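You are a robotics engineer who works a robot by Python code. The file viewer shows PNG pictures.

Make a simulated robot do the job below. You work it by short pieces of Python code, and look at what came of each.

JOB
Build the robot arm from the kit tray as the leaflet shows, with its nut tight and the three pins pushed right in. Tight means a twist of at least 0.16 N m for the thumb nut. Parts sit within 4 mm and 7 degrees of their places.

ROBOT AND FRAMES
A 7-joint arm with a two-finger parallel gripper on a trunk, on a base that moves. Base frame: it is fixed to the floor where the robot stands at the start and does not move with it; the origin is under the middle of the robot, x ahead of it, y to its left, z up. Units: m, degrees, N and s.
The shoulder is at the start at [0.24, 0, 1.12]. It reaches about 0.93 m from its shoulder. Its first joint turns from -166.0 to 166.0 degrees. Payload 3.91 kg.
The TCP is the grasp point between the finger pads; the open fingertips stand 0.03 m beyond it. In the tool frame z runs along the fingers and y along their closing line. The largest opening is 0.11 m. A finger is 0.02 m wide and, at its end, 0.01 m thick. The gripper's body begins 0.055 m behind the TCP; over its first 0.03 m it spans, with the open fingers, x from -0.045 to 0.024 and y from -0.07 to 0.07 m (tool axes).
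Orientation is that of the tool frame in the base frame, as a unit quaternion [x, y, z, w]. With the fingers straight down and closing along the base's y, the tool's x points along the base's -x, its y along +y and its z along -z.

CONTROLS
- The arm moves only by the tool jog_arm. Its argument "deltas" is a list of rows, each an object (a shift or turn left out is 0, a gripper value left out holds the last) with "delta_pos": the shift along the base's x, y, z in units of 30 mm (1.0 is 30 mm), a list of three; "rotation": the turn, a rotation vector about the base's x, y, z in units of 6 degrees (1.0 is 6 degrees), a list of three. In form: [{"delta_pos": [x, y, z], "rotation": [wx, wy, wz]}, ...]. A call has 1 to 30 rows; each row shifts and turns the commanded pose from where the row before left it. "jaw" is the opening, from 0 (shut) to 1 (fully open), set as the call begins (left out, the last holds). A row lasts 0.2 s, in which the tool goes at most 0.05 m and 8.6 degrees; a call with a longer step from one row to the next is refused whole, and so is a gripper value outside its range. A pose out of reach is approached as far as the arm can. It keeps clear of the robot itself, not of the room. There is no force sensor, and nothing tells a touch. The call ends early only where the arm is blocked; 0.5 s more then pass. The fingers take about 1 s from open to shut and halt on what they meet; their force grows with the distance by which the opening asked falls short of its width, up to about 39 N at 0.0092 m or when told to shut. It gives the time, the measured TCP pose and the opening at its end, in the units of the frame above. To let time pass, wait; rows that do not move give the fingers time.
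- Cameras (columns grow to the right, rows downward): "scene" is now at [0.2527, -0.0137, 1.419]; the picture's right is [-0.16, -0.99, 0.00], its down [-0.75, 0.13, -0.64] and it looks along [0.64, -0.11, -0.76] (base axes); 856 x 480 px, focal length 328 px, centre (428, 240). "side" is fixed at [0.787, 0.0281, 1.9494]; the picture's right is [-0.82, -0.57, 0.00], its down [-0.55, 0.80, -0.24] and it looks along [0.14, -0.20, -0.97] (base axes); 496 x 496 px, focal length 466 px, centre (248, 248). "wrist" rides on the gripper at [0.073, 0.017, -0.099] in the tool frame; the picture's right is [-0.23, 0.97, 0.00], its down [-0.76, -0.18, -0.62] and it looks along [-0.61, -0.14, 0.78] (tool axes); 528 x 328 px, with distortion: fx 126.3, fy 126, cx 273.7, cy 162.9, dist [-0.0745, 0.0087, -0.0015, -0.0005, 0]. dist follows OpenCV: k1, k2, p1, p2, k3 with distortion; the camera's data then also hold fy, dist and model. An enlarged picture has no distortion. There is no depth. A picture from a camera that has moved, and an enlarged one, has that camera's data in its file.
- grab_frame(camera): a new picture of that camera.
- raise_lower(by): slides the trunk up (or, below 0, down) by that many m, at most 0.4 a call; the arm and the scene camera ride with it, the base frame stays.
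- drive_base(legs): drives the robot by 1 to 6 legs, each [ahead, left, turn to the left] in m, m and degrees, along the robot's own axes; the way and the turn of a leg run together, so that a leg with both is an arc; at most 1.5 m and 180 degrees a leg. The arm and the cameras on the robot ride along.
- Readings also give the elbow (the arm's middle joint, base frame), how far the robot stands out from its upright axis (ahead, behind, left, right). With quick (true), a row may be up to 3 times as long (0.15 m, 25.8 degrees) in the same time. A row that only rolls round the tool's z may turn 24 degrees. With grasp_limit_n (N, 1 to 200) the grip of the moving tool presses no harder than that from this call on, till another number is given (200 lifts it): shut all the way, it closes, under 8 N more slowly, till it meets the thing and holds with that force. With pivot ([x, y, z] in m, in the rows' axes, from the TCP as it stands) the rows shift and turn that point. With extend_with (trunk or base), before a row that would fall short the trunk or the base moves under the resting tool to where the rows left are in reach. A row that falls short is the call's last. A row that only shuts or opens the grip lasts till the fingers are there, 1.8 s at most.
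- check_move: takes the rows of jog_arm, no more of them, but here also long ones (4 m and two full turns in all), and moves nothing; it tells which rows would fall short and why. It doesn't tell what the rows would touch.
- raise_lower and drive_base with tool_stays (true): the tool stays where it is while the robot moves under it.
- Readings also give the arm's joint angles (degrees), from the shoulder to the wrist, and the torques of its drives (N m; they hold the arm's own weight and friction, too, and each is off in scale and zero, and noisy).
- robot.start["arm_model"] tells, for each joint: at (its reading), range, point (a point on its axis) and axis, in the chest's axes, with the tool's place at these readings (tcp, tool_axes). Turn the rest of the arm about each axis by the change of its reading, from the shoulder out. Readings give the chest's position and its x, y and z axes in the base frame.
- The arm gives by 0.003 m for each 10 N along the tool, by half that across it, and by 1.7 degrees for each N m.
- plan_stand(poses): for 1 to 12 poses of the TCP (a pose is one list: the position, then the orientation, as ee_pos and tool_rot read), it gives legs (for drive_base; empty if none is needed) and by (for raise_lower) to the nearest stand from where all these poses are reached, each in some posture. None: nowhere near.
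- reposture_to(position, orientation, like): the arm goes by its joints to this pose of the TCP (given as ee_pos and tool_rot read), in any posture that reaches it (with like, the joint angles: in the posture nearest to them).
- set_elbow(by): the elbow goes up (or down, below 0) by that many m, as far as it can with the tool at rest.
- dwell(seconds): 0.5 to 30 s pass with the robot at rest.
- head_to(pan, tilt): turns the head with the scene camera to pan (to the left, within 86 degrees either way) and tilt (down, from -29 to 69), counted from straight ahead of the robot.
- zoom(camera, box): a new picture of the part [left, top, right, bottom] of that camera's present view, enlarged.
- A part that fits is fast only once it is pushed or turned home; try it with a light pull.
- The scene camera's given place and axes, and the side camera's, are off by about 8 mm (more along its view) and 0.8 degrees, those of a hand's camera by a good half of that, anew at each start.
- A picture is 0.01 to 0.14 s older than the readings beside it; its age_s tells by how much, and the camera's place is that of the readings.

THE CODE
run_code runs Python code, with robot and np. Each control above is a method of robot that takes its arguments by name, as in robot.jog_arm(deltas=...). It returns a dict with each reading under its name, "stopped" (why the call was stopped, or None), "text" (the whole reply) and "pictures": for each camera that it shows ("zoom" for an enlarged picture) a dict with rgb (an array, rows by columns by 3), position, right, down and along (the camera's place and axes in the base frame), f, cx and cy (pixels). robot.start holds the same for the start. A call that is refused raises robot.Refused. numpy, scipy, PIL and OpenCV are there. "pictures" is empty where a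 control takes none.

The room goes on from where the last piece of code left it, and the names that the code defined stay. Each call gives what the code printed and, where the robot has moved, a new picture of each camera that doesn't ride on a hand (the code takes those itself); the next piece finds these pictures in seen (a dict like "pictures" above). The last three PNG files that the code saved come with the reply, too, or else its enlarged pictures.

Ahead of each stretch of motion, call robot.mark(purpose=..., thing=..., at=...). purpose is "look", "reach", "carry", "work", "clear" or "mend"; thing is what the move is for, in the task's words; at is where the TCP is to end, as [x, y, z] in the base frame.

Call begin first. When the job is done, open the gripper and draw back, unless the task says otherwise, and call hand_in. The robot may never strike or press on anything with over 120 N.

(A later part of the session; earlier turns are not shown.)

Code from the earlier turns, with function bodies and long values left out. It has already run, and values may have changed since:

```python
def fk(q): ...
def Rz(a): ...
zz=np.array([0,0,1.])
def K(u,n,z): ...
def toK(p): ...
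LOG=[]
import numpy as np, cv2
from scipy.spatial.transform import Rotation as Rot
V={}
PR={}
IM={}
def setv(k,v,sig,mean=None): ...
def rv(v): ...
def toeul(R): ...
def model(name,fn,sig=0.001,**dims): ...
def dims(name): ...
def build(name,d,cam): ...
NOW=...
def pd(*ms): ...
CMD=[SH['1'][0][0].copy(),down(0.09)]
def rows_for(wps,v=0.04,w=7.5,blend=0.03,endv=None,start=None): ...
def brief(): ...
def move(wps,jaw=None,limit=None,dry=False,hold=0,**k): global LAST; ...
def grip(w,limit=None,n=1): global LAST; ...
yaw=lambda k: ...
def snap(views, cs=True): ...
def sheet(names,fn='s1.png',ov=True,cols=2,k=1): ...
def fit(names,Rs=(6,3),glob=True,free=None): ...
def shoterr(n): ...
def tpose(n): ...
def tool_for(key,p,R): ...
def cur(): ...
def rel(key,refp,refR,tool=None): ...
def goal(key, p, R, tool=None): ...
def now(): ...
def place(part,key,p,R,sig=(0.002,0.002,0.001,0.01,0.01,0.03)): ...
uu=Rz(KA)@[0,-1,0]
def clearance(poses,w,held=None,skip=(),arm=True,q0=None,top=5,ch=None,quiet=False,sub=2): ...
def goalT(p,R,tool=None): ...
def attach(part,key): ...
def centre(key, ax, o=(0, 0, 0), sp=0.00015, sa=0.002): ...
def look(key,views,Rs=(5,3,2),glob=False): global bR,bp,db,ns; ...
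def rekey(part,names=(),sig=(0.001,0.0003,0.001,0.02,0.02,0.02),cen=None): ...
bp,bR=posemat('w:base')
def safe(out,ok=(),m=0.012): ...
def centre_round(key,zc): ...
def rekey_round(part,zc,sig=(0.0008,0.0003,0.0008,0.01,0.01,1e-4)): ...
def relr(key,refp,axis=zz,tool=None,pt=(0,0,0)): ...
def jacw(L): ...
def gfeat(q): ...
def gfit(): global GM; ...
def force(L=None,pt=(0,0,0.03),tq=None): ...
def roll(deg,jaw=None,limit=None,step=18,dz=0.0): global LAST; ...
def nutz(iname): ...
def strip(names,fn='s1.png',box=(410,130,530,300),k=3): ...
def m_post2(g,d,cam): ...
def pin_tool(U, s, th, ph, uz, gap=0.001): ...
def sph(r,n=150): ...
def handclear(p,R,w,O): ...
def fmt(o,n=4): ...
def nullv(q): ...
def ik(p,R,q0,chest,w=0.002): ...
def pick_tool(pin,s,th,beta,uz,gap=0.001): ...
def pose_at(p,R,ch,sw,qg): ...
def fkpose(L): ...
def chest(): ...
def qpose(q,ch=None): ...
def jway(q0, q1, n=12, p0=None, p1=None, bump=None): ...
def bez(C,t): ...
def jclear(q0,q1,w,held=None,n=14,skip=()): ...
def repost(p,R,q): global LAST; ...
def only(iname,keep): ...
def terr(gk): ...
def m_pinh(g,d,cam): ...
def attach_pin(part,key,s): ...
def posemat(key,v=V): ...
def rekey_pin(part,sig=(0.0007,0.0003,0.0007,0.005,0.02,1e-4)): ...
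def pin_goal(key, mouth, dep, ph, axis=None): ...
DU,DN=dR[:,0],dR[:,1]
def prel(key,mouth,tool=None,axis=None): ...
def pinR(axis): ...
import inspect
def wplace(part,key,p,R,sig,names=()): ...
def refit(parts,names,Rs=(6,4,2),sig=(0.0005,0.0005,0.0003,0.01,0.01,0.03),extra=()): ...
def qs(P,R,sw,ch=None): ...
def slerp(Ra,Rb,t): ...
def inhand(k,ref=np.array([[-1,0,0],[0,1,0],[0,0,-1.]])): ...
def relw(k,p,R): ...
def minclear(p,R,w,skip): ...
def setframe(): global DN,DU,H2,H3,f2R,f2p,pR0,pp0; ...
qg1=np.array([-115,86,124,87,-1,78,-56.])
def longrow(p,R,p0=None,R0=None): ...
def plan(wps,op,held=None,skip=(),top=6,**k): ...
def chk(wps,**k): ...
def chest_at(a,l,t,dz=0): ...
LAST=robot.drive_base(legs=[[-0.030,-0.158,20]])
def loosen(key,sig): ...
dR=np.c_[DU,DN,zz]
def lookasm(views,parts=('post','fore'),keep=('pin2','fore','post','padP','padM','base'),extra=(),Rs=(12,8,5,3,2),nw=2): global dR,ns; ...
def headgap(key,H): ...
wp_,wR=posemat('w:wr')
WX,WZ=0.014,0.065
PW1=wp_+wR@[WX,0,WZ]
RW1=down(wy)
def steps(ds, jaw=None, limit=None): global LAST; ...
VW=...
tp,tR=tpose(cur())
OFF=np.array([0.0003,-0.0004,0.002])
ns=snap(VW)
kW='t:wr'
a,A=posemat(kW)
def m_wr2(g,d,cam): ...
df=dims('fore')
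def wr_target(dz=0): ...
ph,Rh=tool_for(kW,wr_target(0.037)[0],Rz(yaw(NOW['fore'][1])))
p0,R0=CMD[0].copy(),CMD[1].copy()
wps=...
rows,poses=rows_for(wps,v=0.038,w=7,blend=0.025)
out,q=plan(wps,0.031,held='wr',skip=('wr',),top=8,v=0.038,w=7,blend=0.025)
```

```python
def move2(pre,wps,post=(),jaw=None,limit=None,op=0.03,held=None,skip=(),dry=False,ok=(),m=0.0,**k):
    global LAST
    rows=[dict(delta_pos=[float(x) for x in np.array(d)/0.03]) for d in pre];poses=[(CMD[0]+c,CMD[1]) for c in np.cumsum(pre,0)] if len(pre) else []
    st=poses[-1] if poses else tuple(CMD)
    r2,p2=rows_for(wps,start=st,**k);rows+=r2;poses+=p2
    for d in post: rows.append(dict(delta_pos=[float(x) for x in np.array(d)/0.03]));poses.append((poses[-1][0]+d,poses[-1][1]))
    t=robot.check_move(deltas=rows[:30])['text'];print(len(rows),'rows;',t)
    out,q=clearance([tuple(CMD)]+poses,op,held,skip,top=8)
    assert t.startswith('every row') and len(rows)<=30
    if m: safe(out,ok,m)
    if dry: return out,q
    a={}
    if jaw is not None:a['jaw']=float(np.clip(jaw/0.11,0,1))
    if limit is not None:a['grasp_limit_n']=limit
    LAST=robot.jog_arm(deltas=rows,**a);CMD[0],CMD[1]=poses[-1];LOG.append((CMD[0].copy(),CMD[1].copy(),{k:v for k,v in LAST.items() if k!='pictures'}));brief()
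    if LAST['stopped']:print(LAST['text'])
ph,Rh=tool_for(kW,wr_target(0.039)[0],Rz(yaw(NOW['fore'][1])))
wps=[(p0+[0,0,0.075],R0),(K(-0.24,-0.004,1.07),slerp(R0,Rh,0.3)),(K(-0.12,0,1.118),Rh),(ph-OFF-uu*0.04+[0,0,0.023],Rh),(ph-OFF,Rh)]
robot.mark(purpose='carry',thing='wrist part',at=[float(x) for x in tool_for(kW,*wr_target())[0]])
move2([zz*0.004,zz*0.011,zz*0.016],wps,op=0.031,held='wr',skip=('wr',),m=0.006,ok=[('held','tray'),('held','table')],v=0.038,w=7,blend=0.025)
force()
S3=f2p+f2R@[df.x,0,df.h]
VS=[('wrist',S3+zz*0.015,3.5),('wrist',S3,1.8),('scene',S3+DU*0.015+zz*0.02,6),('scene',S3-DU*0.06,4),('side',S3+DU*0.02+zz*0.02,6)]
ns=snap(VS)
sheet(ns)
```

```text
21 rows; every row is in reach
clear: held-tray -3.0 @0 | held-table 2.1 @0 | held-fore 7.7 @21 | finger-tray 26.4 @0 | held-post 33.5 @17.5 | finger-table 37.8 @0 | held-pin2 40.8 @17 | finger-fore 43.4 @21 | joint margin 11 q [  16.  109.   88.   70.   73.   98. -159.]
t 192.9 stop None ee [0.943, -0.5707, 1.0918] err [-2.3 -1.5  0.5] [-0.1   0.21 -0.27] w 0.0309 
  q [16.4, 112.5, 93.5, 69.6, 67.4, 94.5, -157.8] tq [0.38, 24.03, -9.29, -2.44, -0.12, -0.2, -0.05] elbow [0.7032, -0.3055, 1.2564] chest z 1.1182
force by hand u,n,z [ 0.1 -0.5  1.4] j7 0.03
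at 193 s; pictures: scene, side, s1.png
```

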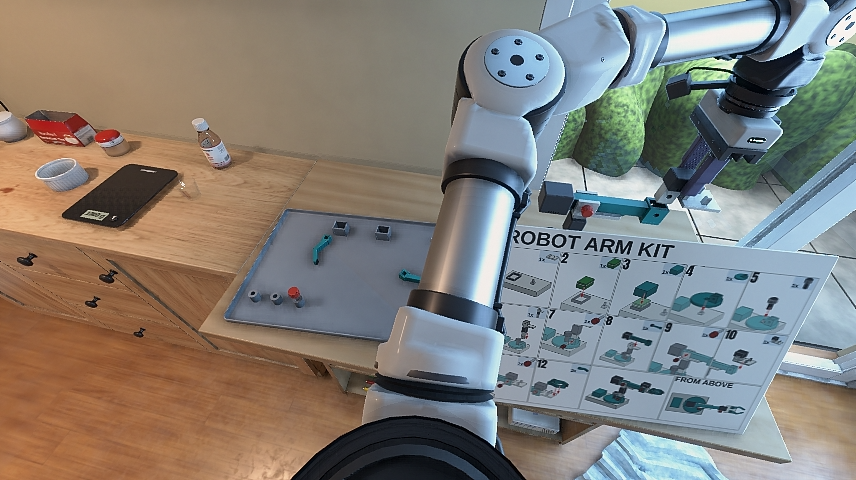

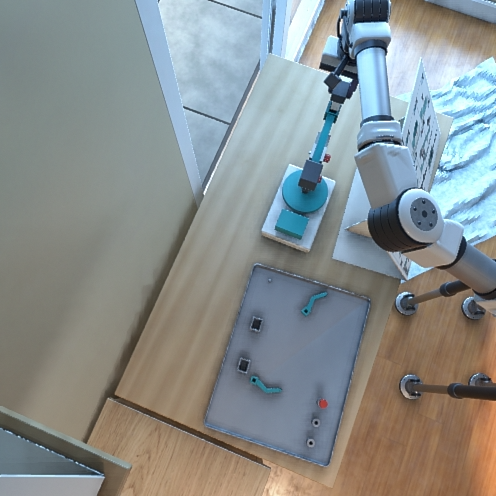

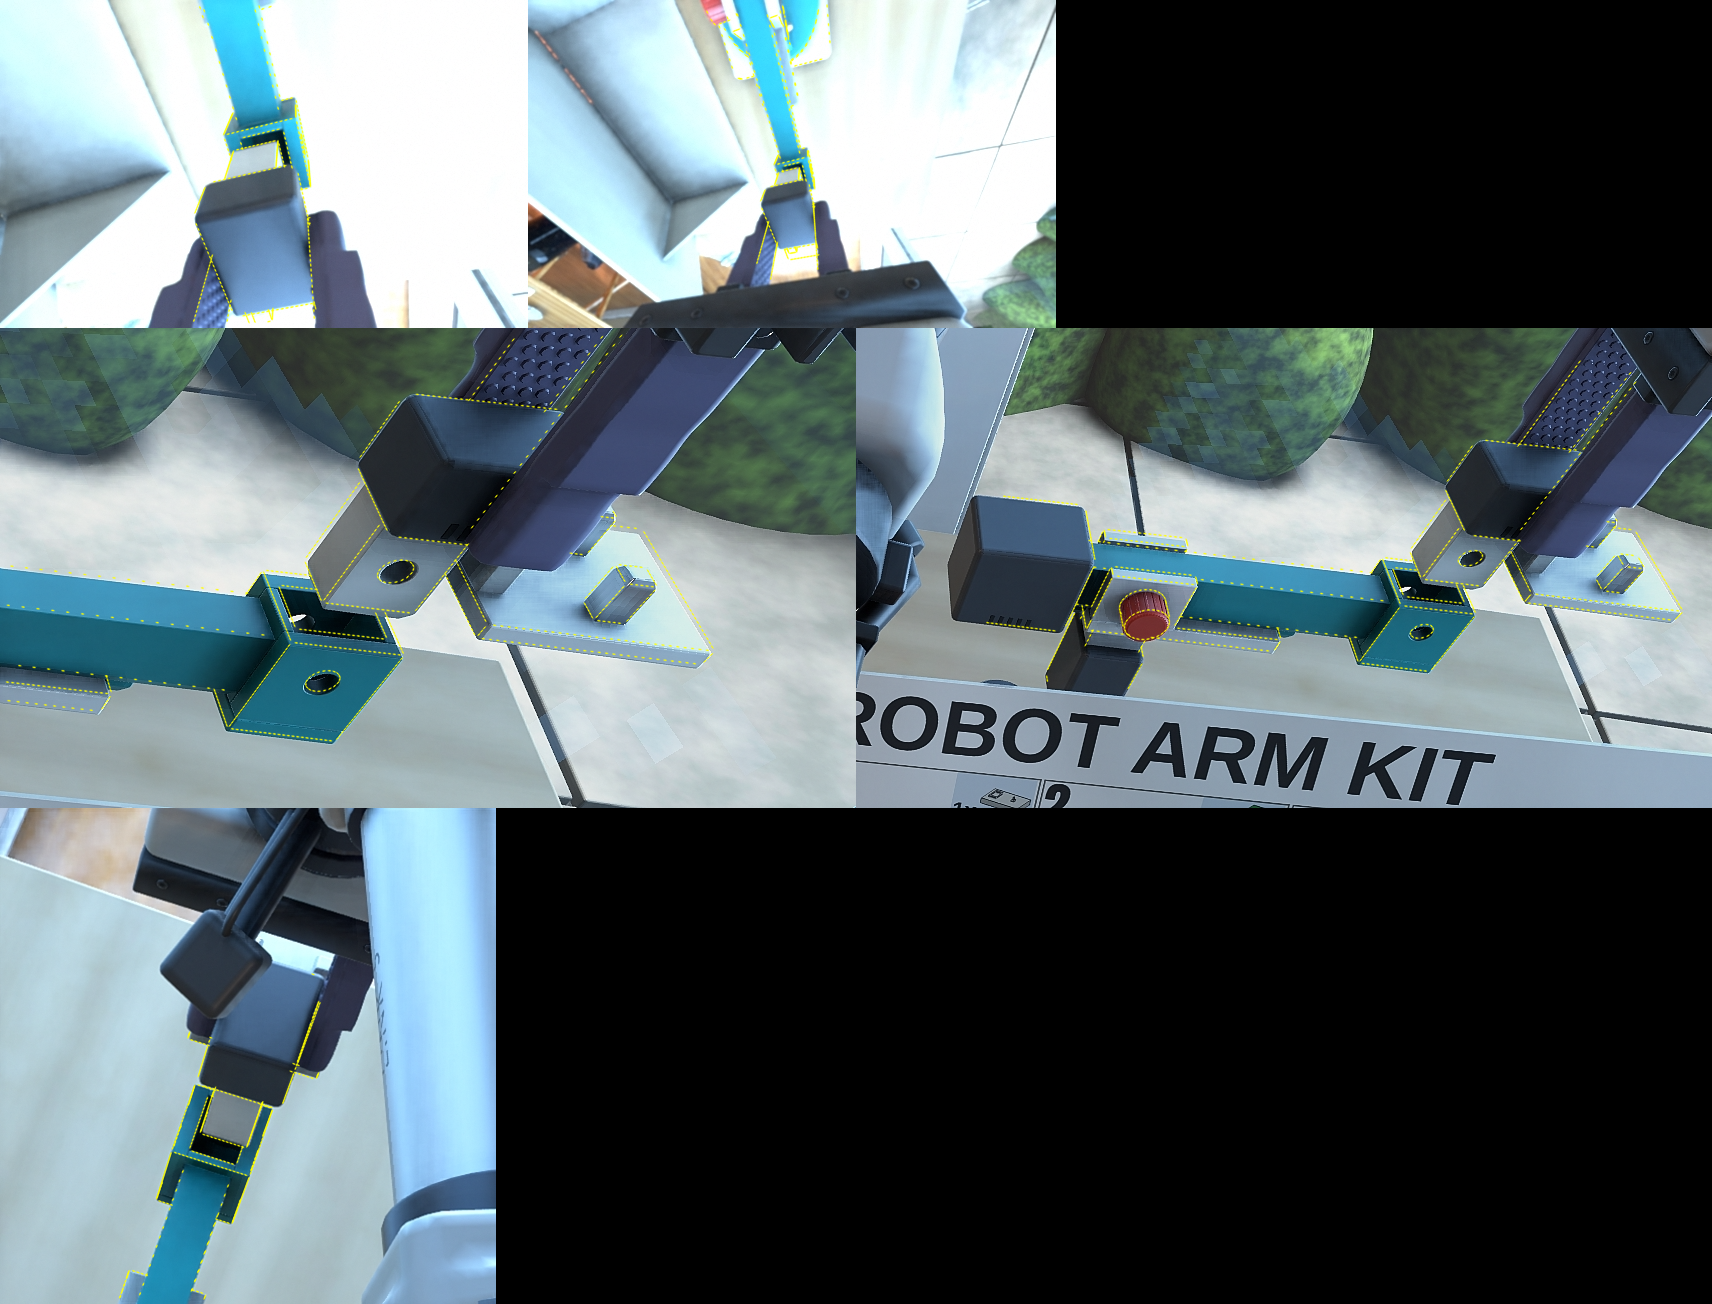

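```python
for k in ns[:2]: only(k,['wr','fore','padP','padM','base','disc'])
kW=rekey('wr',ns,sig=(0.0005,0.0003,0.0005,0.005,0.01,0.005),cen=((0,1,0),(WX,0,0.047)))
fit(ns,(6,4,2,2),glob=False,free=['s:'+cur(),'cs#'+cur(),kW,'d:wr2']);shoterr(cur());pd('wr2');inhand(kW)
rel(kW,*wr_target())
g1=goal(kW,*wr_target(0.032));g2=goal(kW,*wr_target(0.016))
print((dR.T@(g1[0]-CMD[0])*1000).round(2),(dR.T@(g2[0]-CMD[0])*1000).round(2))
```

```text
79wr0 | fore 49 0.55 | wr 45 0.78 | padP 19 0.53 | padM 18 0.25
79wr1 | disc 28 0.43 | fore 32 0.45 | wr 24 0.52 | padP 11 0.42 | padM 11 0.28
79sc2 | post 27 0.42 | fore 177 0.19 | wr 238 0.31 | padP 18 0.11 | padM 24 0.43
79sc3 | post 125 0.24 | fore 194 0.15 | wr 168 0.24 | pin2 30 0.26 | padP 21 0.48 | padM 21 0.38
79si4 | post 14 1.25 | fore 155 0.23 | wr 91 0.51 | padM 24 0.85
shot 79 tool-cmd [-1.13 -1.4   1.28] [-0.05  0.25 -0.15] camread-cmd [-0.99 -1.28  0.97] [-0.08  0.24 -0.19] ee-cmd [-2.33 -1.51  0.5 ]
wr2 x0=20.16 x1=75.67 b=24.86 z0=9.60 z1=15.16 sa=20.70 sx=8.01 sb=15.79 s0=32.22 s1=57.46 px=52.39 py=14.03 p=3.79 ph=28.05 ox=0.47 pa=11.64 pb=9.17 c=1.36 hz0=16.93 hr=4.21
t:wr.1 [14.87 -0.27 65.13] [ 0.08  0.87 -0.1 ]
rel mm [ 0.76 -2.11 39.33] deg [-0.29  0.73 -0.08]
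[-1.57  1.81 -7.15] [ -1.54   1.8  -23.15]
at 193 s; pictures: none, as the robot has not moved
```

```python
Rt=Rz(yaw(NOW['fore'][1]))@rv([0,np.radians(0.35),0])
g1=goal(kW,wr_target(0.032)[0],Rt);g2=goal(kW,wr_target(0.012)[0],Rt)
move([g1,g2],v=0.006,w=2,blend=0.002)
force()
lookasm(VS,keep=['wr','fore','padP','padM','base','disc'],Rs=(8,5,3,2))
rel(kW,*wr_target())
sheet(ns[2:3]+ns[4:],k=1.2)
```

```text
t 194.4 stop None ee [0.9463, -0.5693, 1.0647] err [-0.5 -1.6  0.7] [ 0.15  0.1  -0.26] w 0.0308 
  q [15.6, 110.9, 94.8, 71.8, 68.8, 91.8, -158.5] tq [-0.22, 23.09, -8.86, -2.84, 0.05, 0.04, -0.05] elbow [0.705, -0.2971, 1.2441] chest z 1.1182
force by hand u,n,z [-0.8  0.4  0. ] j7 0.03
80wr0 | fore 71 0.32 | wr 51 0.61 | padP 19 0.69 | padM 20 0.19
80wr1 | disc 17 0.51 | base 3 0.49 | fore 52 0.44 | wr 24 0.47 | padP 10 0.30 | padM 9 0.32
80sc2 | post 27 0.40 | fore 159 0.21 | wr 189 0.36 | padP 30 0.76 | padM 26 0.44
80sc3 | post 126 0.24 | fore 191 0.15 | wr 132 0.26 | pin2 30 0.44 | padP 20 0.72 | padM 20 0.31
80si4 | post 14 0.32 | fore 134 0.21 | wr 52 0.27 | padM 23 0.73
shot 80 tool-cmd [ 0.21 -0.96  1.8 ] [ 0.21  0.1  -0.19] camread-cmd [ 0.22 -0.76  1.52] [ 0.21  0.09 -0.23] ee-cmd [-0.48 -1.55  0.67]
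w:post_80 [ 0.913  -0.4446  0.8651] [  0.13  -0.22 -74.32]
w:fore_80 [ 0.9126 -0.4443  0.9816] [ -0.39  -0.13 -74.78]
rel mm [-0.01  0.57 13.12] deg [ 0.59  0.69 -0.24]
at 194 s; pictures: scene, side, s1.png
```

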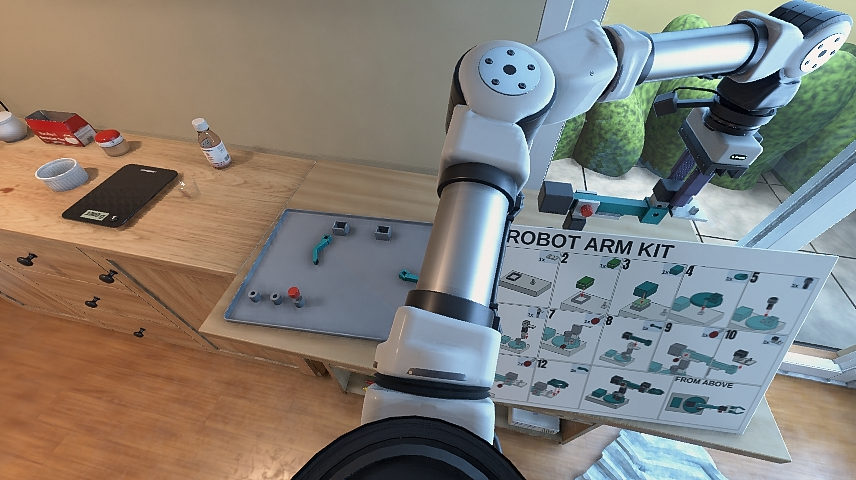

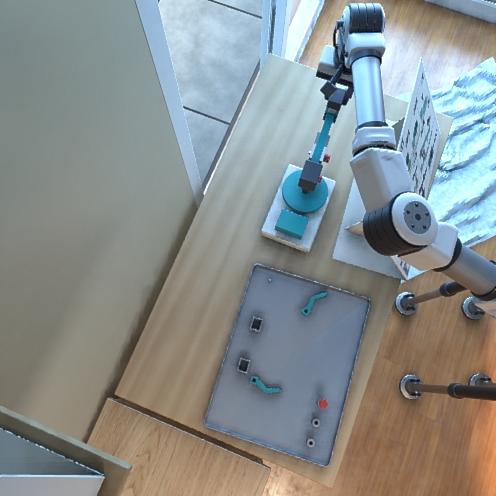

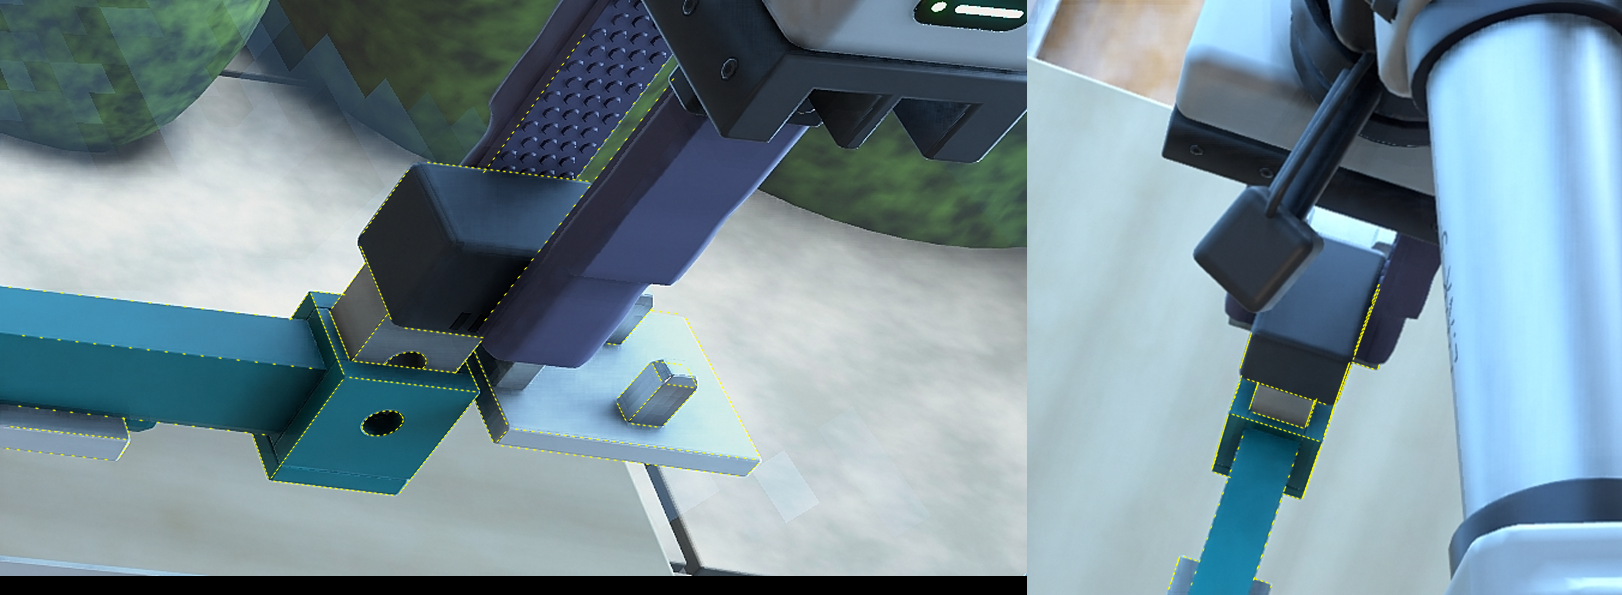

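```python
steps([-zz*0.003,-zz*0.005,-zz*0.004,-zz*0.0015])
force()
lookasm(VS,keep=['wr','fore','padP','padM','base','disc'],Rs=(8,5,3,2))
rel(kW,*wr_target())
sheet(ns[2:3]+ns[4:],ov=False,k=1.2)
```

```text
t 195.5 stop None ee [0.9452, -0.5698, 1.0522] err [-1.6 -2.1  1.7] [ 0.06  0.17 -0.1 ] w 0.0308 
  q [15.2, 110.0, 95.3, 72.9, 69.4, 90.4, -159.0] tq [-0.26, 22.02, -8.15, -2.61, 0.16, 0.28, -0.11] elbow [0.7076, -0.2972, 1.2374] chest z 1.1182
force by hand u,n,z [-1.8  0.9 -1.9] j7 -0.03
81wr0 | fore 76 0.42 | wr 39 0.66 | padP 20 0.56 | padM 21 0.19
81wr1 | disc 5 0.77 | fore 42 0.40 | wr 16 0.48 | padP 11 0.56 | padM 11 0.38
81sc2 | post 27 0.35 | fore 154 0.25 | wr 157 0.32 | padP 28 1.04 | padM 26 0.31
81sc3 | post 127 0.30 | fore 202 0.15 | wr 112 0.28 | pin2 30 0.63 | padP 18 0.72 | padM 19 0.27
81si4 | post 14 0.25 | fore 126 0.33 | wr 37 0.27 | padM 18 0.75
shot 81 tool-cmd [-0.08 -1.31  2.1 ] [-0.01  0.07 -0.15] camread-cmd [-0.52 -1.08  2.04] [-0.    0.07 -0.16] ee-cmd [-1.58 -2.05  1.67]
w:post_81 [ 0.9127 -0.4445  0.865 ] [  0.16  -0.07 -74.32]
w:fore_81 [ 0.9124 -0.4444  0.9822] [ -0.31   0.63 -74.84]
rel mm [0.32 0.58 0.86] deg [ 0.5  -0.29 -0.14]
at 196 s; pictures: scene, side, s1.png
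```

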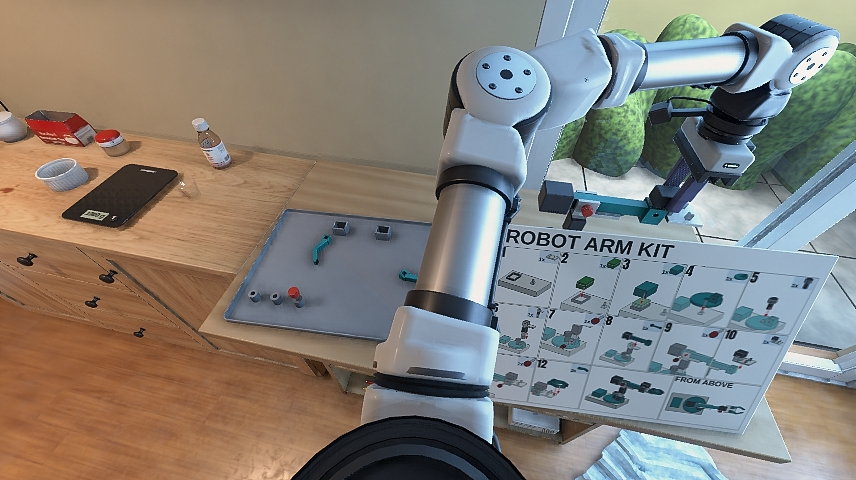

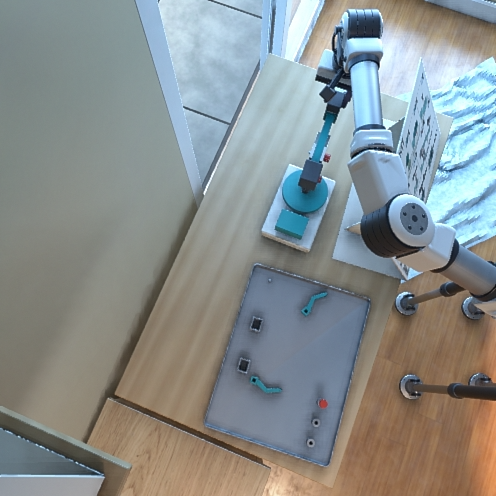

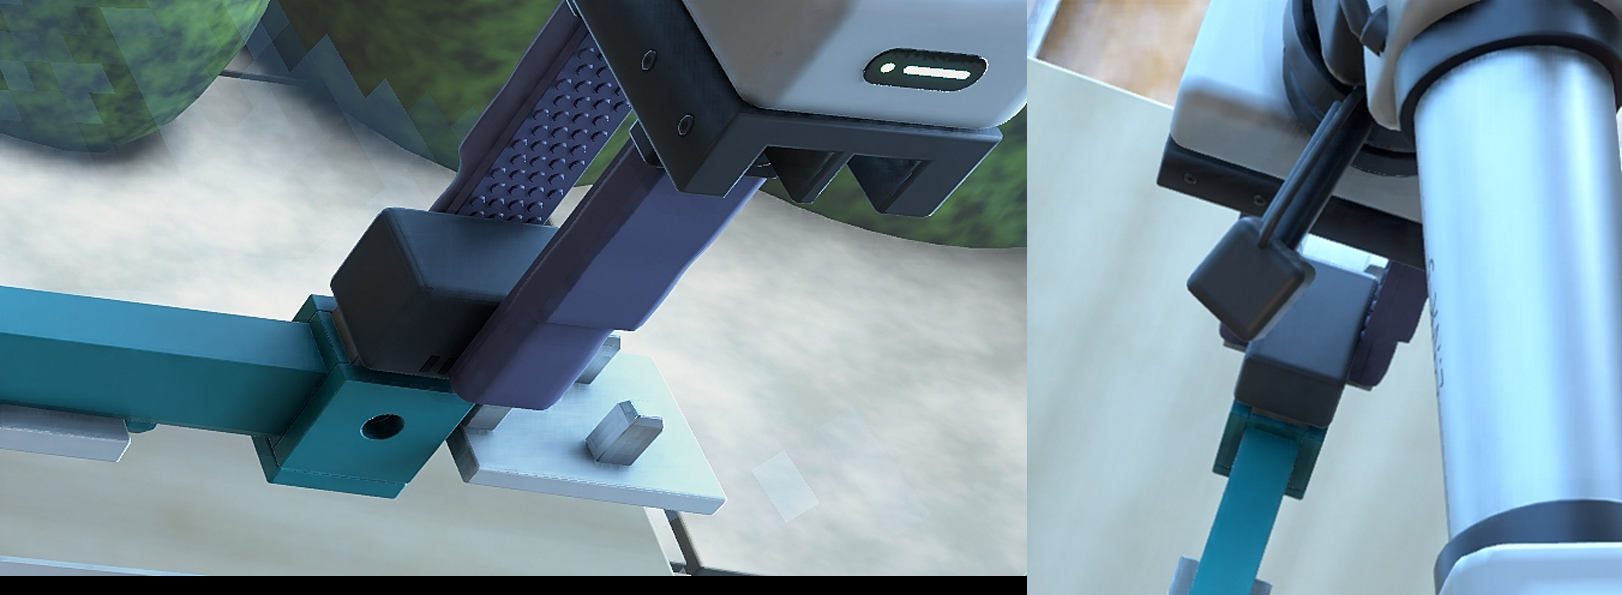

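```python
tp,tR=tpose(cur());a,A=posemat(kW)
robot.mark(purpose='clear',thing='wrist part',at=[float(x) for x in CMD[0]+zz*0.05])
grip(0.044)
place('wr','w:wr2',tp+tR@a,tR@A,(0.002,0.002,0.002,0.03,0.03,0.03))
lookasm(VS+[('scene',H3,16),('side',H2,12)],parts=('post','fore','wr'),keep=['wr','fore','padP','padM','base','disc'],Rs=(8,5,3,2))
relw(NOW['wr'][1],*wr_target())
force()
sheet(ns[2:3]+ns[4:],ov=False)
```

```text
t 196.3 stop None ee [0.9463, -0.5674, 1.0508] err [-0.5  0.3  0.3] [ 0.06  0.17 -0.1 ] w 0.044 
  q [15.1, 110.0, 95.3, 72.9, 69.4, 90.4, -158.9] tq [1.28, 23.53, -9.29, -2.44, 0.03, -0.02, -0.09] elbow [0.7068, -0.2964, 1.24] chest z 1.1182
82wr0 | fore 79 0.42 | wr 61 0.45 | padP 23 1.22 | padM 31 0.43
82wr1 | disc 7 0.36 | base 3 0.48 | fore 68 0.45 | wr 41 0.40 | padP 11 0.14 | padM 16 0.48
82sc2 | post 27 0.19 | fore 141 0.21 | wr 154 0.44 | padP 32 0.69 | padM 26 0.25
82sc3 | post 125 0.29 | fore 196 0.12 | wr 109 0.35 | pin2 29 0.48 | padP 22 0.80 | padM 19 0.19
82si4 | post 14 0.54 | fore 121 0.26 | wr 34 0.31 | padM 6 1.28
82sc5 | fore 193 0.92 | wr 74 0.66 | padM 8 0.41
82si6 | base 6 1.01 | post 259 0.50 | fore 118 0.49 | pin1 10 0.72 | pin2 86 1.09
shot 82 tool-cmd [0.27 0.01 2.03] [ 0.01  0.07 -0.19] camread-cmd [0.18 0.33 1.85] [-0.03  0.08 -0.17] ee-cmd [-0.48  0.35  0.27]
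w:post_82 [ 0.9124 -0.4448  0.8652] [ -0.15   0.1  -74.63]
w:fore_82 [ 0.9122 -0.4449  0.9821] [ -0.45   0.2  -74.72]
w:wr_82 [ 0.9426 -0.5557  0.9874] [ -0.46  -0.38 -74.78]
rel mm [0.25 0.02 0.12] deg [-0.   -0.58 -0.07]
force by hand u,n,z [-0.5 -0.1  0.5] j7 -0.01
at 196 s; pictures: scene, side, s1.png
```

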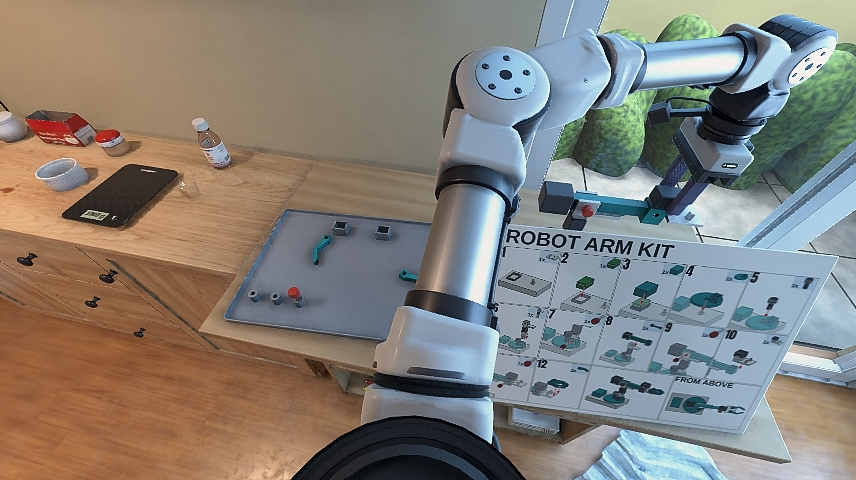

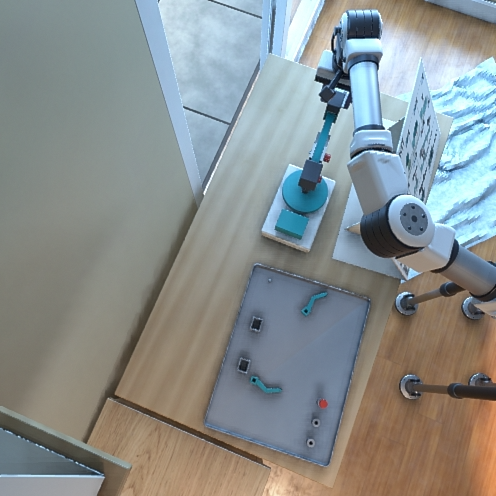

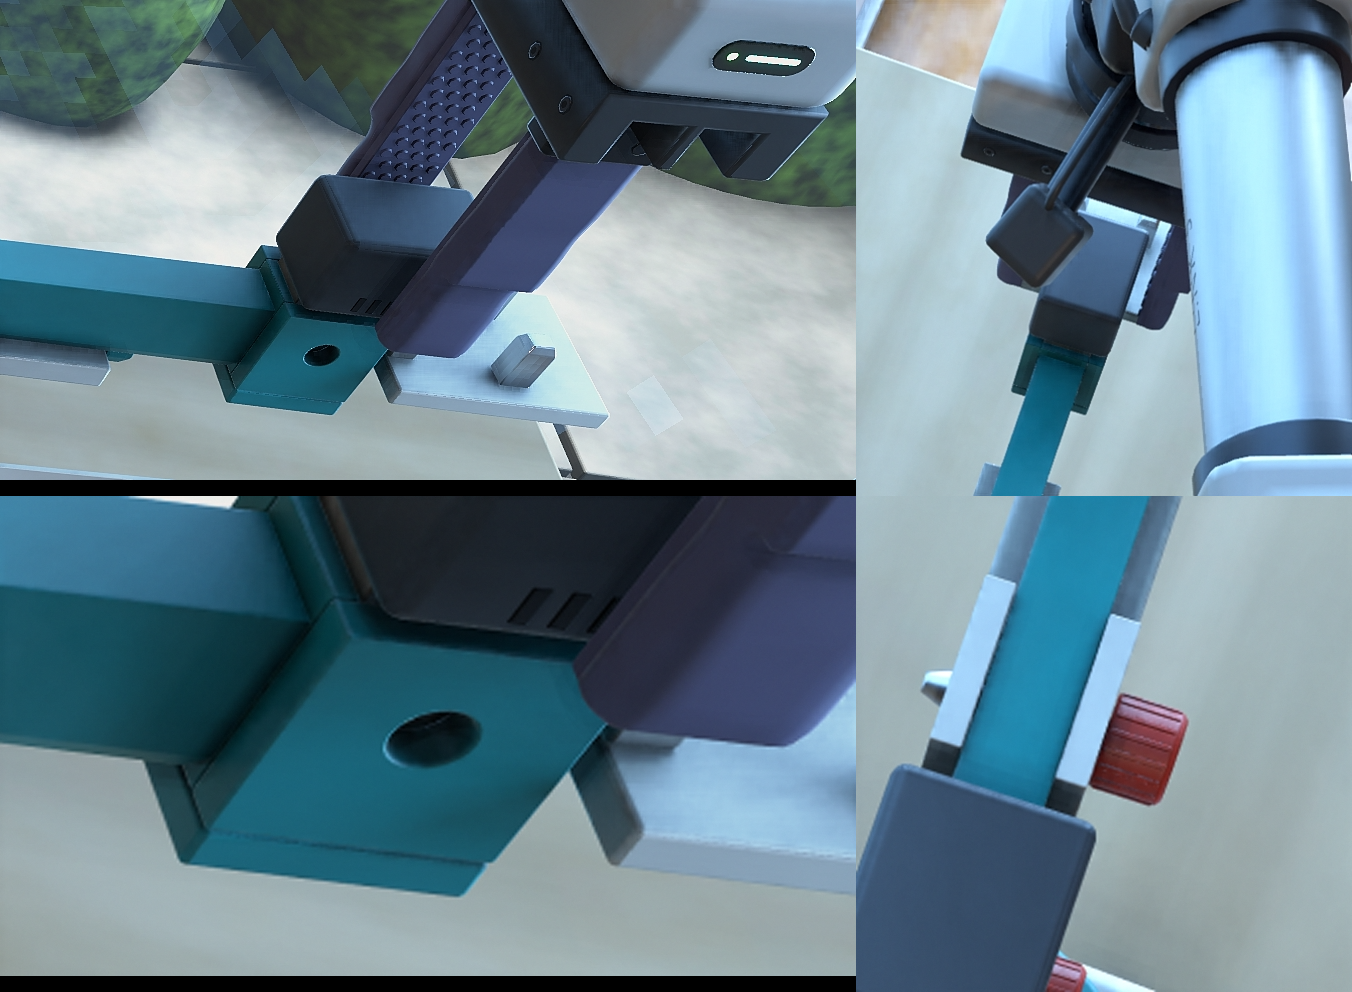

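```python
Pp,Rp=pick_tool('pin3',1,8.5,-15,0.0255,gap=0.003)
print(minclear(Pp,Rp,0.029,('pin3',)))
p0,R0=CMD[0].copy(),CMD[1].copy()
up=(p0+[0,0,0.045],R0)
_,qu=clearance([tuple(CMD),up],0.044)
Ph=Pp+[0,0,0.065];qh=pose_at(Ph,Rp,chest(),62,qg1);print(qh.round())
jclear(qu,qh,0.044)
ws=jway(qu,qh,n=14,p0=up,p1=(Ph-OFF,Rp),bump=(0,0,0.07))
for p,R in ws:print(toK(p).round(3),(bR.T@R[:,2]).round(2),(bR.T@R[:,0]).round(2))
rows,poses=rows_for([up]+ws,v=0.046,w=8.2,blend=0.015);print(len(rows))
print(robot.check_move(deltas=rows[:30])['text'])
out,q=clearance([tuple(CMD)]+poses,0.044,top=10)
ch=chest();print(toK((fk(q)[2]@ch[1].T+ch[0])[3]))
```

```text
camera-table 16.3 finger-holder3 17.7 finger-holder2 20.7
clear: finger-wr 6.3 @0 | finger-fore 6.6 @0 | rail-wr 61.2 @0 | finger-post 62.3 @0 | upper-leaflet 82.0 @0 | joint margin 11 q [  16.  113.   93.   70.   68.   94. -158.]
[-111.  103.  123.  125.  -37.   33.  -36.]
joint way: finger-fore -14 @0.21 | finger-post 5 @0.14 | finger-pin2 12 @0.14 | finger-wr 20 @0.07 | camera-pin3 24 @0.79 | camera-tray 38 @0.93
[0.103 0.019 1.085] [ 0.09 -0.1  -0.99] [-1.    0.   -0.09]
[0.047 0.024 1.077] [ 0.19 -0.18 -0.97] [-0.98  0.02 -0.19]
[-0.008  0.021  1.071] [ 0.31 -0.24 -0.92] [-0.95  0.   -0.32]
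[-0.059  0.013  1.067] [ 0.44 -0.26 -0.86] [-0.89 -0.03 -0.45]
[-0.108  0.     1.063] [ 0.58 -0.24 -0.78] [-0.81 -0.08 -0.58]
[-0.155 -0.014  1.06 ] [ 0.7  -0.17 -0.69] [-0.71 -0.13 -0.69]
[-0.199 -0.031  1.056] [ 0.8  -0.06 -0.59] [-0.59 -0.16 -0.79]
[-0.243 -0.049  1.05 ] [ 0.87  0.08 -0.49] [-0.47 -0.18 -0.86]
[-0.286 -0.07   1.042] [ 0.88  0.26 -0.39] [-0.35 -0.19 -0.92]
[-0.328 -0.093  1.03 ] [ 0.85  0.44 -0.31] [-0.25 -0.17 -0.95]
[-0.37  -0.121  1.013] [ 0.76  0.61 -0.23] [-0.18 -0.15 -0.97]
[-0.409 -0.154  0.993] [ 0.62  0.77 -0.18] [-0.12 -0.14 -0.98]
[-0.443 -0.192  0.969] [ 0.45  0.88 -0.15] [-0.08 -0.13 -0.99]
[-0.471 -0.235  0.941] [ 0.25  0.96 -0.15] [-0.04 -0.14 -0.99]
21
every row is in reach
clear: finger-wr 6.3 @0 | finger-fore 6.6 @0 | finger-post 30.6 @5 | finger-pin2 39.9 @4.5 | camera-tray 51.4 @19 | camera-pin3 51.4 @17.5 | camera-table 52.9 @20 | finger-pin3 55.5 @21 | rail-wr 61.2 @0 | finger-holder2 80.7 @21 | joint margin 13 q [-130.   39.   91.  125.   73.   60. -126.]
[-0.305  -0.6873  0.8396]
at 196 s; pictures: scene, side
```

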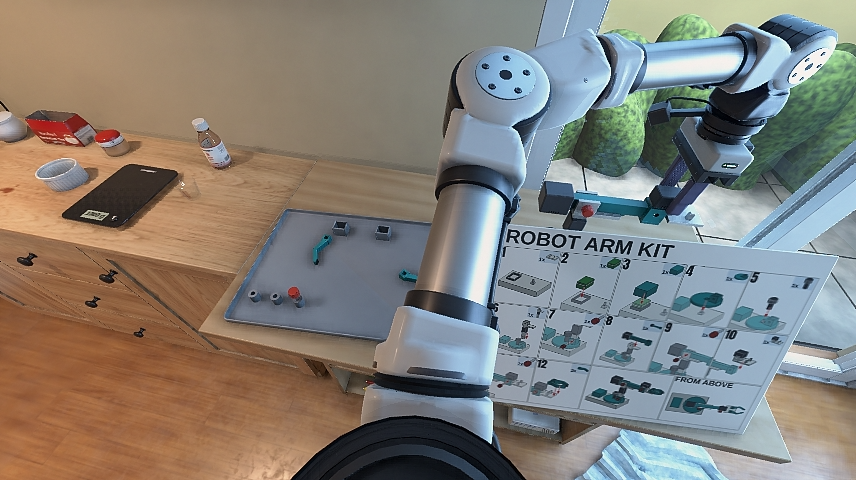

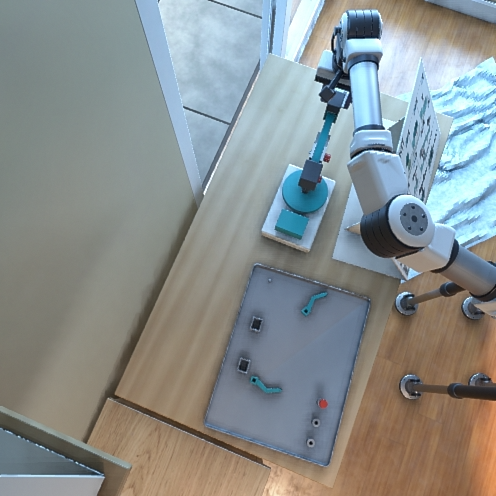

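```python
wps=[(p0+[0,0,0.05],R0)]+[(p+[0,0,0.016],R) for p,R in ws[:4]]+[(ws[4][0]+[0,0,0.012],ws[4][1]),(ws[5][0]+[0,0,0.008],ws[5][1]),ws[6]]
rows,poses=rows_for(wps,v=0.044,w=8,blend=0.015)
o2,q=clearance(poses[2:],0.044,top=6)
assert o2[0][1][0]>0.012
o3=jclear(q,qh,0.03);assert o3[0][1][0]>0.02
out,q=plan(wps,0.044,v=0.044,w=8,blend=0.015)
robot.mark(purpose='reach',thing='pin 3',at=[float(x) for x in Pp])
move(wps,v=0.044,w=8,blend=0.015)
o3=jclear(np.array(LAST['joint angles']),qh,0.044);assert o3[0][1][0]>0.02
repost(Ph-OFF,Rp,qh)
```

```text
clear: finger-fore 25.8 @3.5 | finger-wr 35.8 @0 | finger-post 44.1 @2.5 | finger-pin2 55.7 @1.5 | upper-leaflet 103.8 @0 | forearm-leaflet 116.2 @0 | joint margin 13 q [ -48.   81.   73.   96.   48.   85. -129.]
joint way: camera-pin3 38 @0.79 | camera-tray 48 @0.93 | camera-table 52 @0.93 | finger-pin3 56 @1 | camera-holder2 59 @0.86 | rail-pin3 82 @0.93
11 rows; every row is in reach
clear: finger-wr 6.3 @0 | finger-fore 6.6 @0 | finger-post 44.1 @5.5 | finger-pin2 55.7 @4.5 | rail-wr 61.2 @0 | upper-leaflet 82.0 @0 | joint margin 12 q [ -47.   79.   72.   96.   50.   86. -130.]
t 199.1 stop None ee [0.8301, -0.2268, 1.059] err [ 0.1 -1.4  2.7] [-0.12 -0.22  0.37] w 0.044 
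  q [-47.7, 80.6, 73.1, 96.4, 48.6, 84.3, -128.8] tq [1.38, 20.17, -10.53, 0.42, -1.11, -0.45, -0.06] elbow [0.4651, -0.0178, 1.0782] chest z 1.1231
joint way: camera-pin3 42 @0.79 | camera-tray 52 @0.93 | camera-table 60 @1 | finger-pin3 62 @1 | finger-holder2 88 @1 | finger-holder3 88 @1
t 202.1 stop the arm was blocked (arm near the robot's body); the commanded pose is now the measured one ee [0.5783, -0.0091, 0.9473] err [ 8.1 -3.5  6.2] [ 0.24 -0.88 -2.01] w 0.044 
  q [-116.3, 85.2, 116.3, 121.8, -1.1, 29.2, -63.3] tq [0.71, 15.23, -9.91, 1.29, -0.64, 0.53, -0.05] elbow [0.0833, -0.1592, 1.1027] chest z 1.1486
clock: 202.1
ee_pos: [0.5783, -0.0091, 0.9473]
tool_rot: [0.029, 0.752, -0.022, 0.658]
width: 0.044
joint angles: [-116.3, 85.2, 116.3, 121.8, -1.1, 29.2, -63.3]
joint torques: [0.71, 15.23, -9.91, 1.29, -0.64, 0.53, -0.05]
elbow: [0.0833, -0.1592, 1.1027]
trunk travel left (down, up): [-0.665, 0.018]
robot x, y, heading: [0.1761, -0.4959, 33.3]
stands out: [0.652, 0.34, 0.402, 0.34]
chest position: [0.2892, -0.4217, 1.1486]
chest axes: [[0.8363, 0.5483, 0.0001], [-0.5483, 0.8363, 0.0], [-0.0001, -0.0001, 1.0]]
head pan, tilt: [-9.4, 49.9]
stopped: the arm was blocked (arm near the robot's body); the commanded pose is now the measured one
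at 202 s; pictures: scene, side
```

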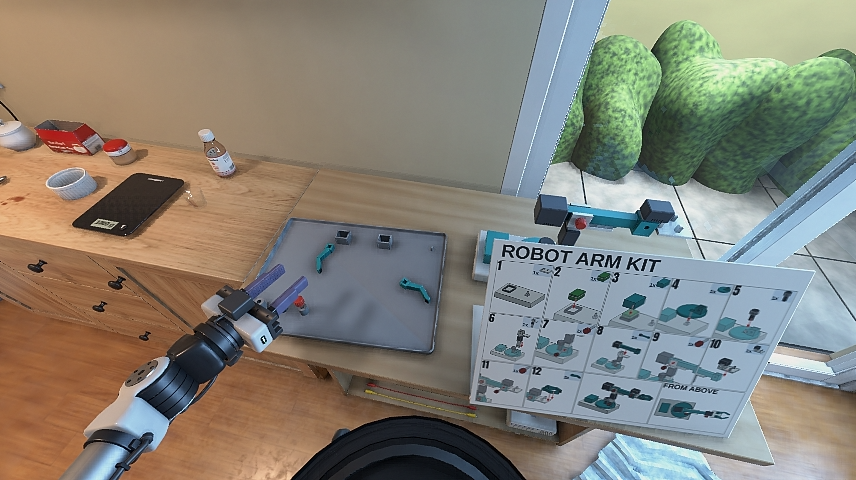

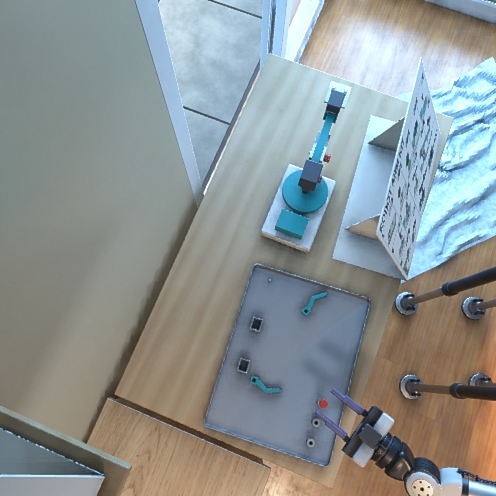

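```python
force()
CMD[0],CMD[1]=np.array(LAST['ee_pos']),Rot.from_quat(LAST['tool_rot']).as_matrix()
print(toK(CMD[0]),(bR.T@CMD[1]).round(3))
c=V['w:pin3'][:3]+[0,0,0.04]
VQ=[('wrist',c,3.5),('wrist',c+uu*0.02,1.8),('scene',c+[0,0,0.02],6),('side',c,6),('scene',K(-0.35,-0.05,0.85),3)]
ns=snap(VQ)
for k in ns[:2]: only(k,['pin3','padP','padM','fA','fB'])
fit(ns,(6,4,2),glob=False,free=['s:'+cur(),'cs#'+cur()]);shoterr(cur())
Pp,Rp=pick_tool('pin3',1,8.5,-17.5,0.0255,gap=0.003)
g=goalT(Pp,Rp);gh=(g[0]+[0,0,0.019],g[1])
out,q=plan([(g[0]+[0,0,0.04],g[1]),gh,g],0.029,top=6,v=0.02,w=4,blend=0.015)
sheet(ns[:4])
```

```text
force by hand u,n,z [-1.6 -1.4  0.7] j7 0.03
[-0.466  -0.228   0.9473] [[-0.044 -0.957  0.288]
 [-0.126  0.291  0.948]
 [-0.991  0.005 -0.133]]
83wr0 | fA 51 0.25 | fB 60 0.55 | pin3 26 0.40
83wr1 | fA 37 0.38 | fB 59 0.93 | pin3 20 0.82 | padP 15 0.12 | padM 17 0.20
83sc2 | fA 41 0.38 | pin3 31 0.39 | padP 58 0.77 | padM 29 0.05
83si3 | pin3 31 0.52 | padP 28 1.06 | padM 50 0.48
83sc4 | cov 51 0.52 | base 36 0.14 | fA 69 0.15 | fB 70 0.13 | pin3 19 0.23 | padP 30 0.34 | padM 18 0.03
shot 83 tool-cmd [ 1.45  0.41 -0.4 ] [-0.06 -0.06 -0.05] camread-cmd [ 1.31  0.28 -0.48] [ 0.03 -0.03 -0.02] ee-cmd [0. 0. 0.]
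5 rows; every row is in reach
clear: finger-pin3 4.8 @5 | camera-table 15.0 @4.5 | finger-holder3 17.9 @5 | finger-holder2 21.1 @5 | rail-tray 25.0 @5 | bracket-table 31.7 @5 | joint margin 25 q [-116.   80.  122.  115.    2.   33.  -59.]
at 202 s; pictures: scene, side, s1.png
```

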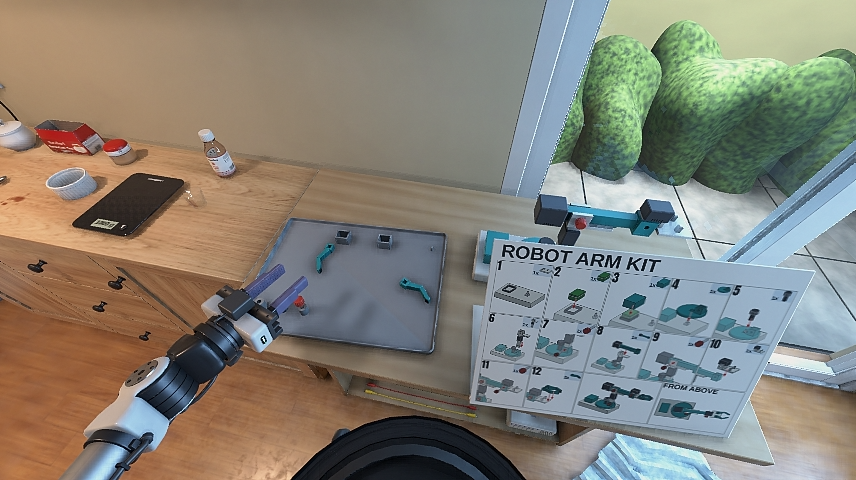

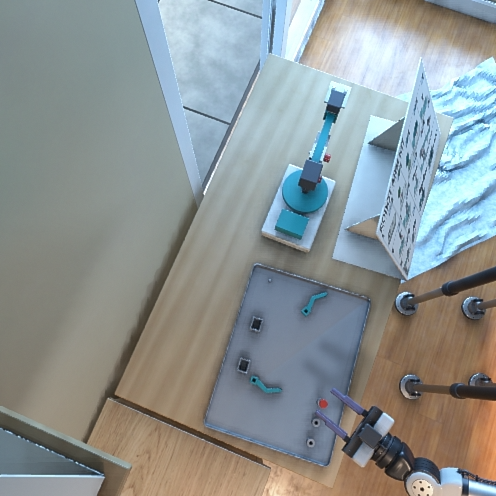

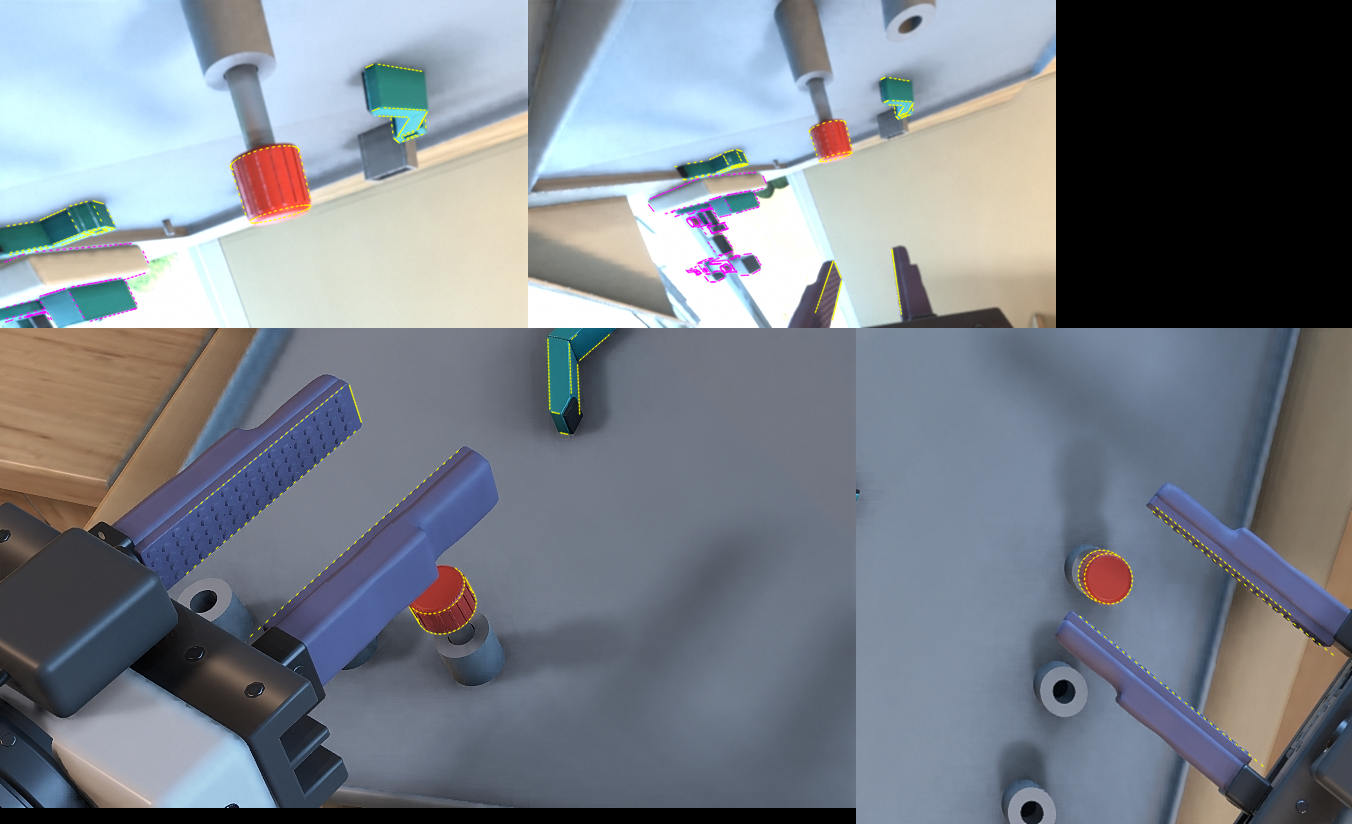

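```python
robot.mark(purpose='mend',thing='pin 3',at=[float(x) for x in CMD[0]])
LAST=robot.set_elbow(by=0.08);brief();print(LAST['stopped'])
robot.mark(purpose='reach',thing='pin 3',at=[float(x) for x in Pp])
g=goalT(Pp,Rp,tool=now())
wps=[(g[0]+[0,0,0.04],g[1]),(g[0]+[0,0,0.001],g[1])]
out,q=plan(wps,0.032,top=6,v=0.018,w=4,blend=0.015)
assert out[0][1][0]>0.005
move(wps,jaw=0.032,v=0.018,w=4,blend=0.015)
force()
ns=snap(VQ)
for k in ns[:2]: only(k,['pin3','padP','padM'])
fit(ns,(6,4,2),glob=False,free=['s:'+cur(),'cs#'+cur()]);shoterr(cur())
tp,tR=tpose(cur());e=Rp.T@(tp-Pp);print('tool-goal in tool axes',(e*1000).round(2))
sheet(ns[:4])
```

```text
t 203.1 stop None ee [0.5783, -0.0089, 0.9474] err [0.  0.2 0.1] [ 0.08  0.16 -0.09] w 0.044 
  q [-114.9, 88.9, 117.4, 122.3, -9.4, 29.4, -56.9] tq [0.96, 14.27, -9.76, 1.22, -0.5, 0.52, -0.05] elbow [0.082, -0.1524, 1.1215] chest z 1.1433
None
5 rows; every row is in reach
clear: finger-pin3 5.9 @5 | camera-table 15.0 @4.5 | finger-holder3 18.3 @5 | finger-holder2 20.7 @5 | rail-tray 25.0 @5 | bracket-table 31.8 @5 | joint margin 23 q [-114.   83.  124.  115.   -6.   33.  -53.]
t 204.4 stop None ee [0.5683, -0.0056, 0.8777] err [-0.8  0.1 -0.9] [-0.12 -0.16 -0.04] w 0.0318 
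  q [-113.6, 83.1, 123.7, 115.1, -5.9, 33.0, -52.7] tq [0.93, 15.77, -9.27, 1.96, -0.62, 0.48, -0.03] elbow [0.0928, -0.1496, 1.0837] chest z 1.1433
force by hand u,n,z [-0.7  0.3 -0.2] j7 0.05
84wr0 | pin3 46 0.43 | padP 26 0.64 | padM 49 0.32
84wr1 | pin3 22 0.49 | padP 15 0.22 | padM 22 0.42
84sc2 | fA 41 0.41 | pin3 32 0.27 | padP 57 0.25 | padM 30 0.22
84si3 | pin3 31 0.50 | padP 27 0.56 | padM 49 0.63
84sc4 | cov 55 0.61 | base 36 0.14 | fA 69 0.20 | fB 72 0.11 | pin3 20 0.29 | padP 29 0.11 | padM 15 0.10
shot 84 tool-cmd [ 0.44  0.43 -0.88] [-0.13 -0.23 -0.09] camread-cmd [ 0.47  1.13 -0.28] [-0.13 -0.22 -0.08] ee-cmd [-0.82  0.11 -0.87]
tool-goal in tool axes [ 0.55 -0.38 -0.91]
at 204 s; pictures: scene, side, s1.png
```

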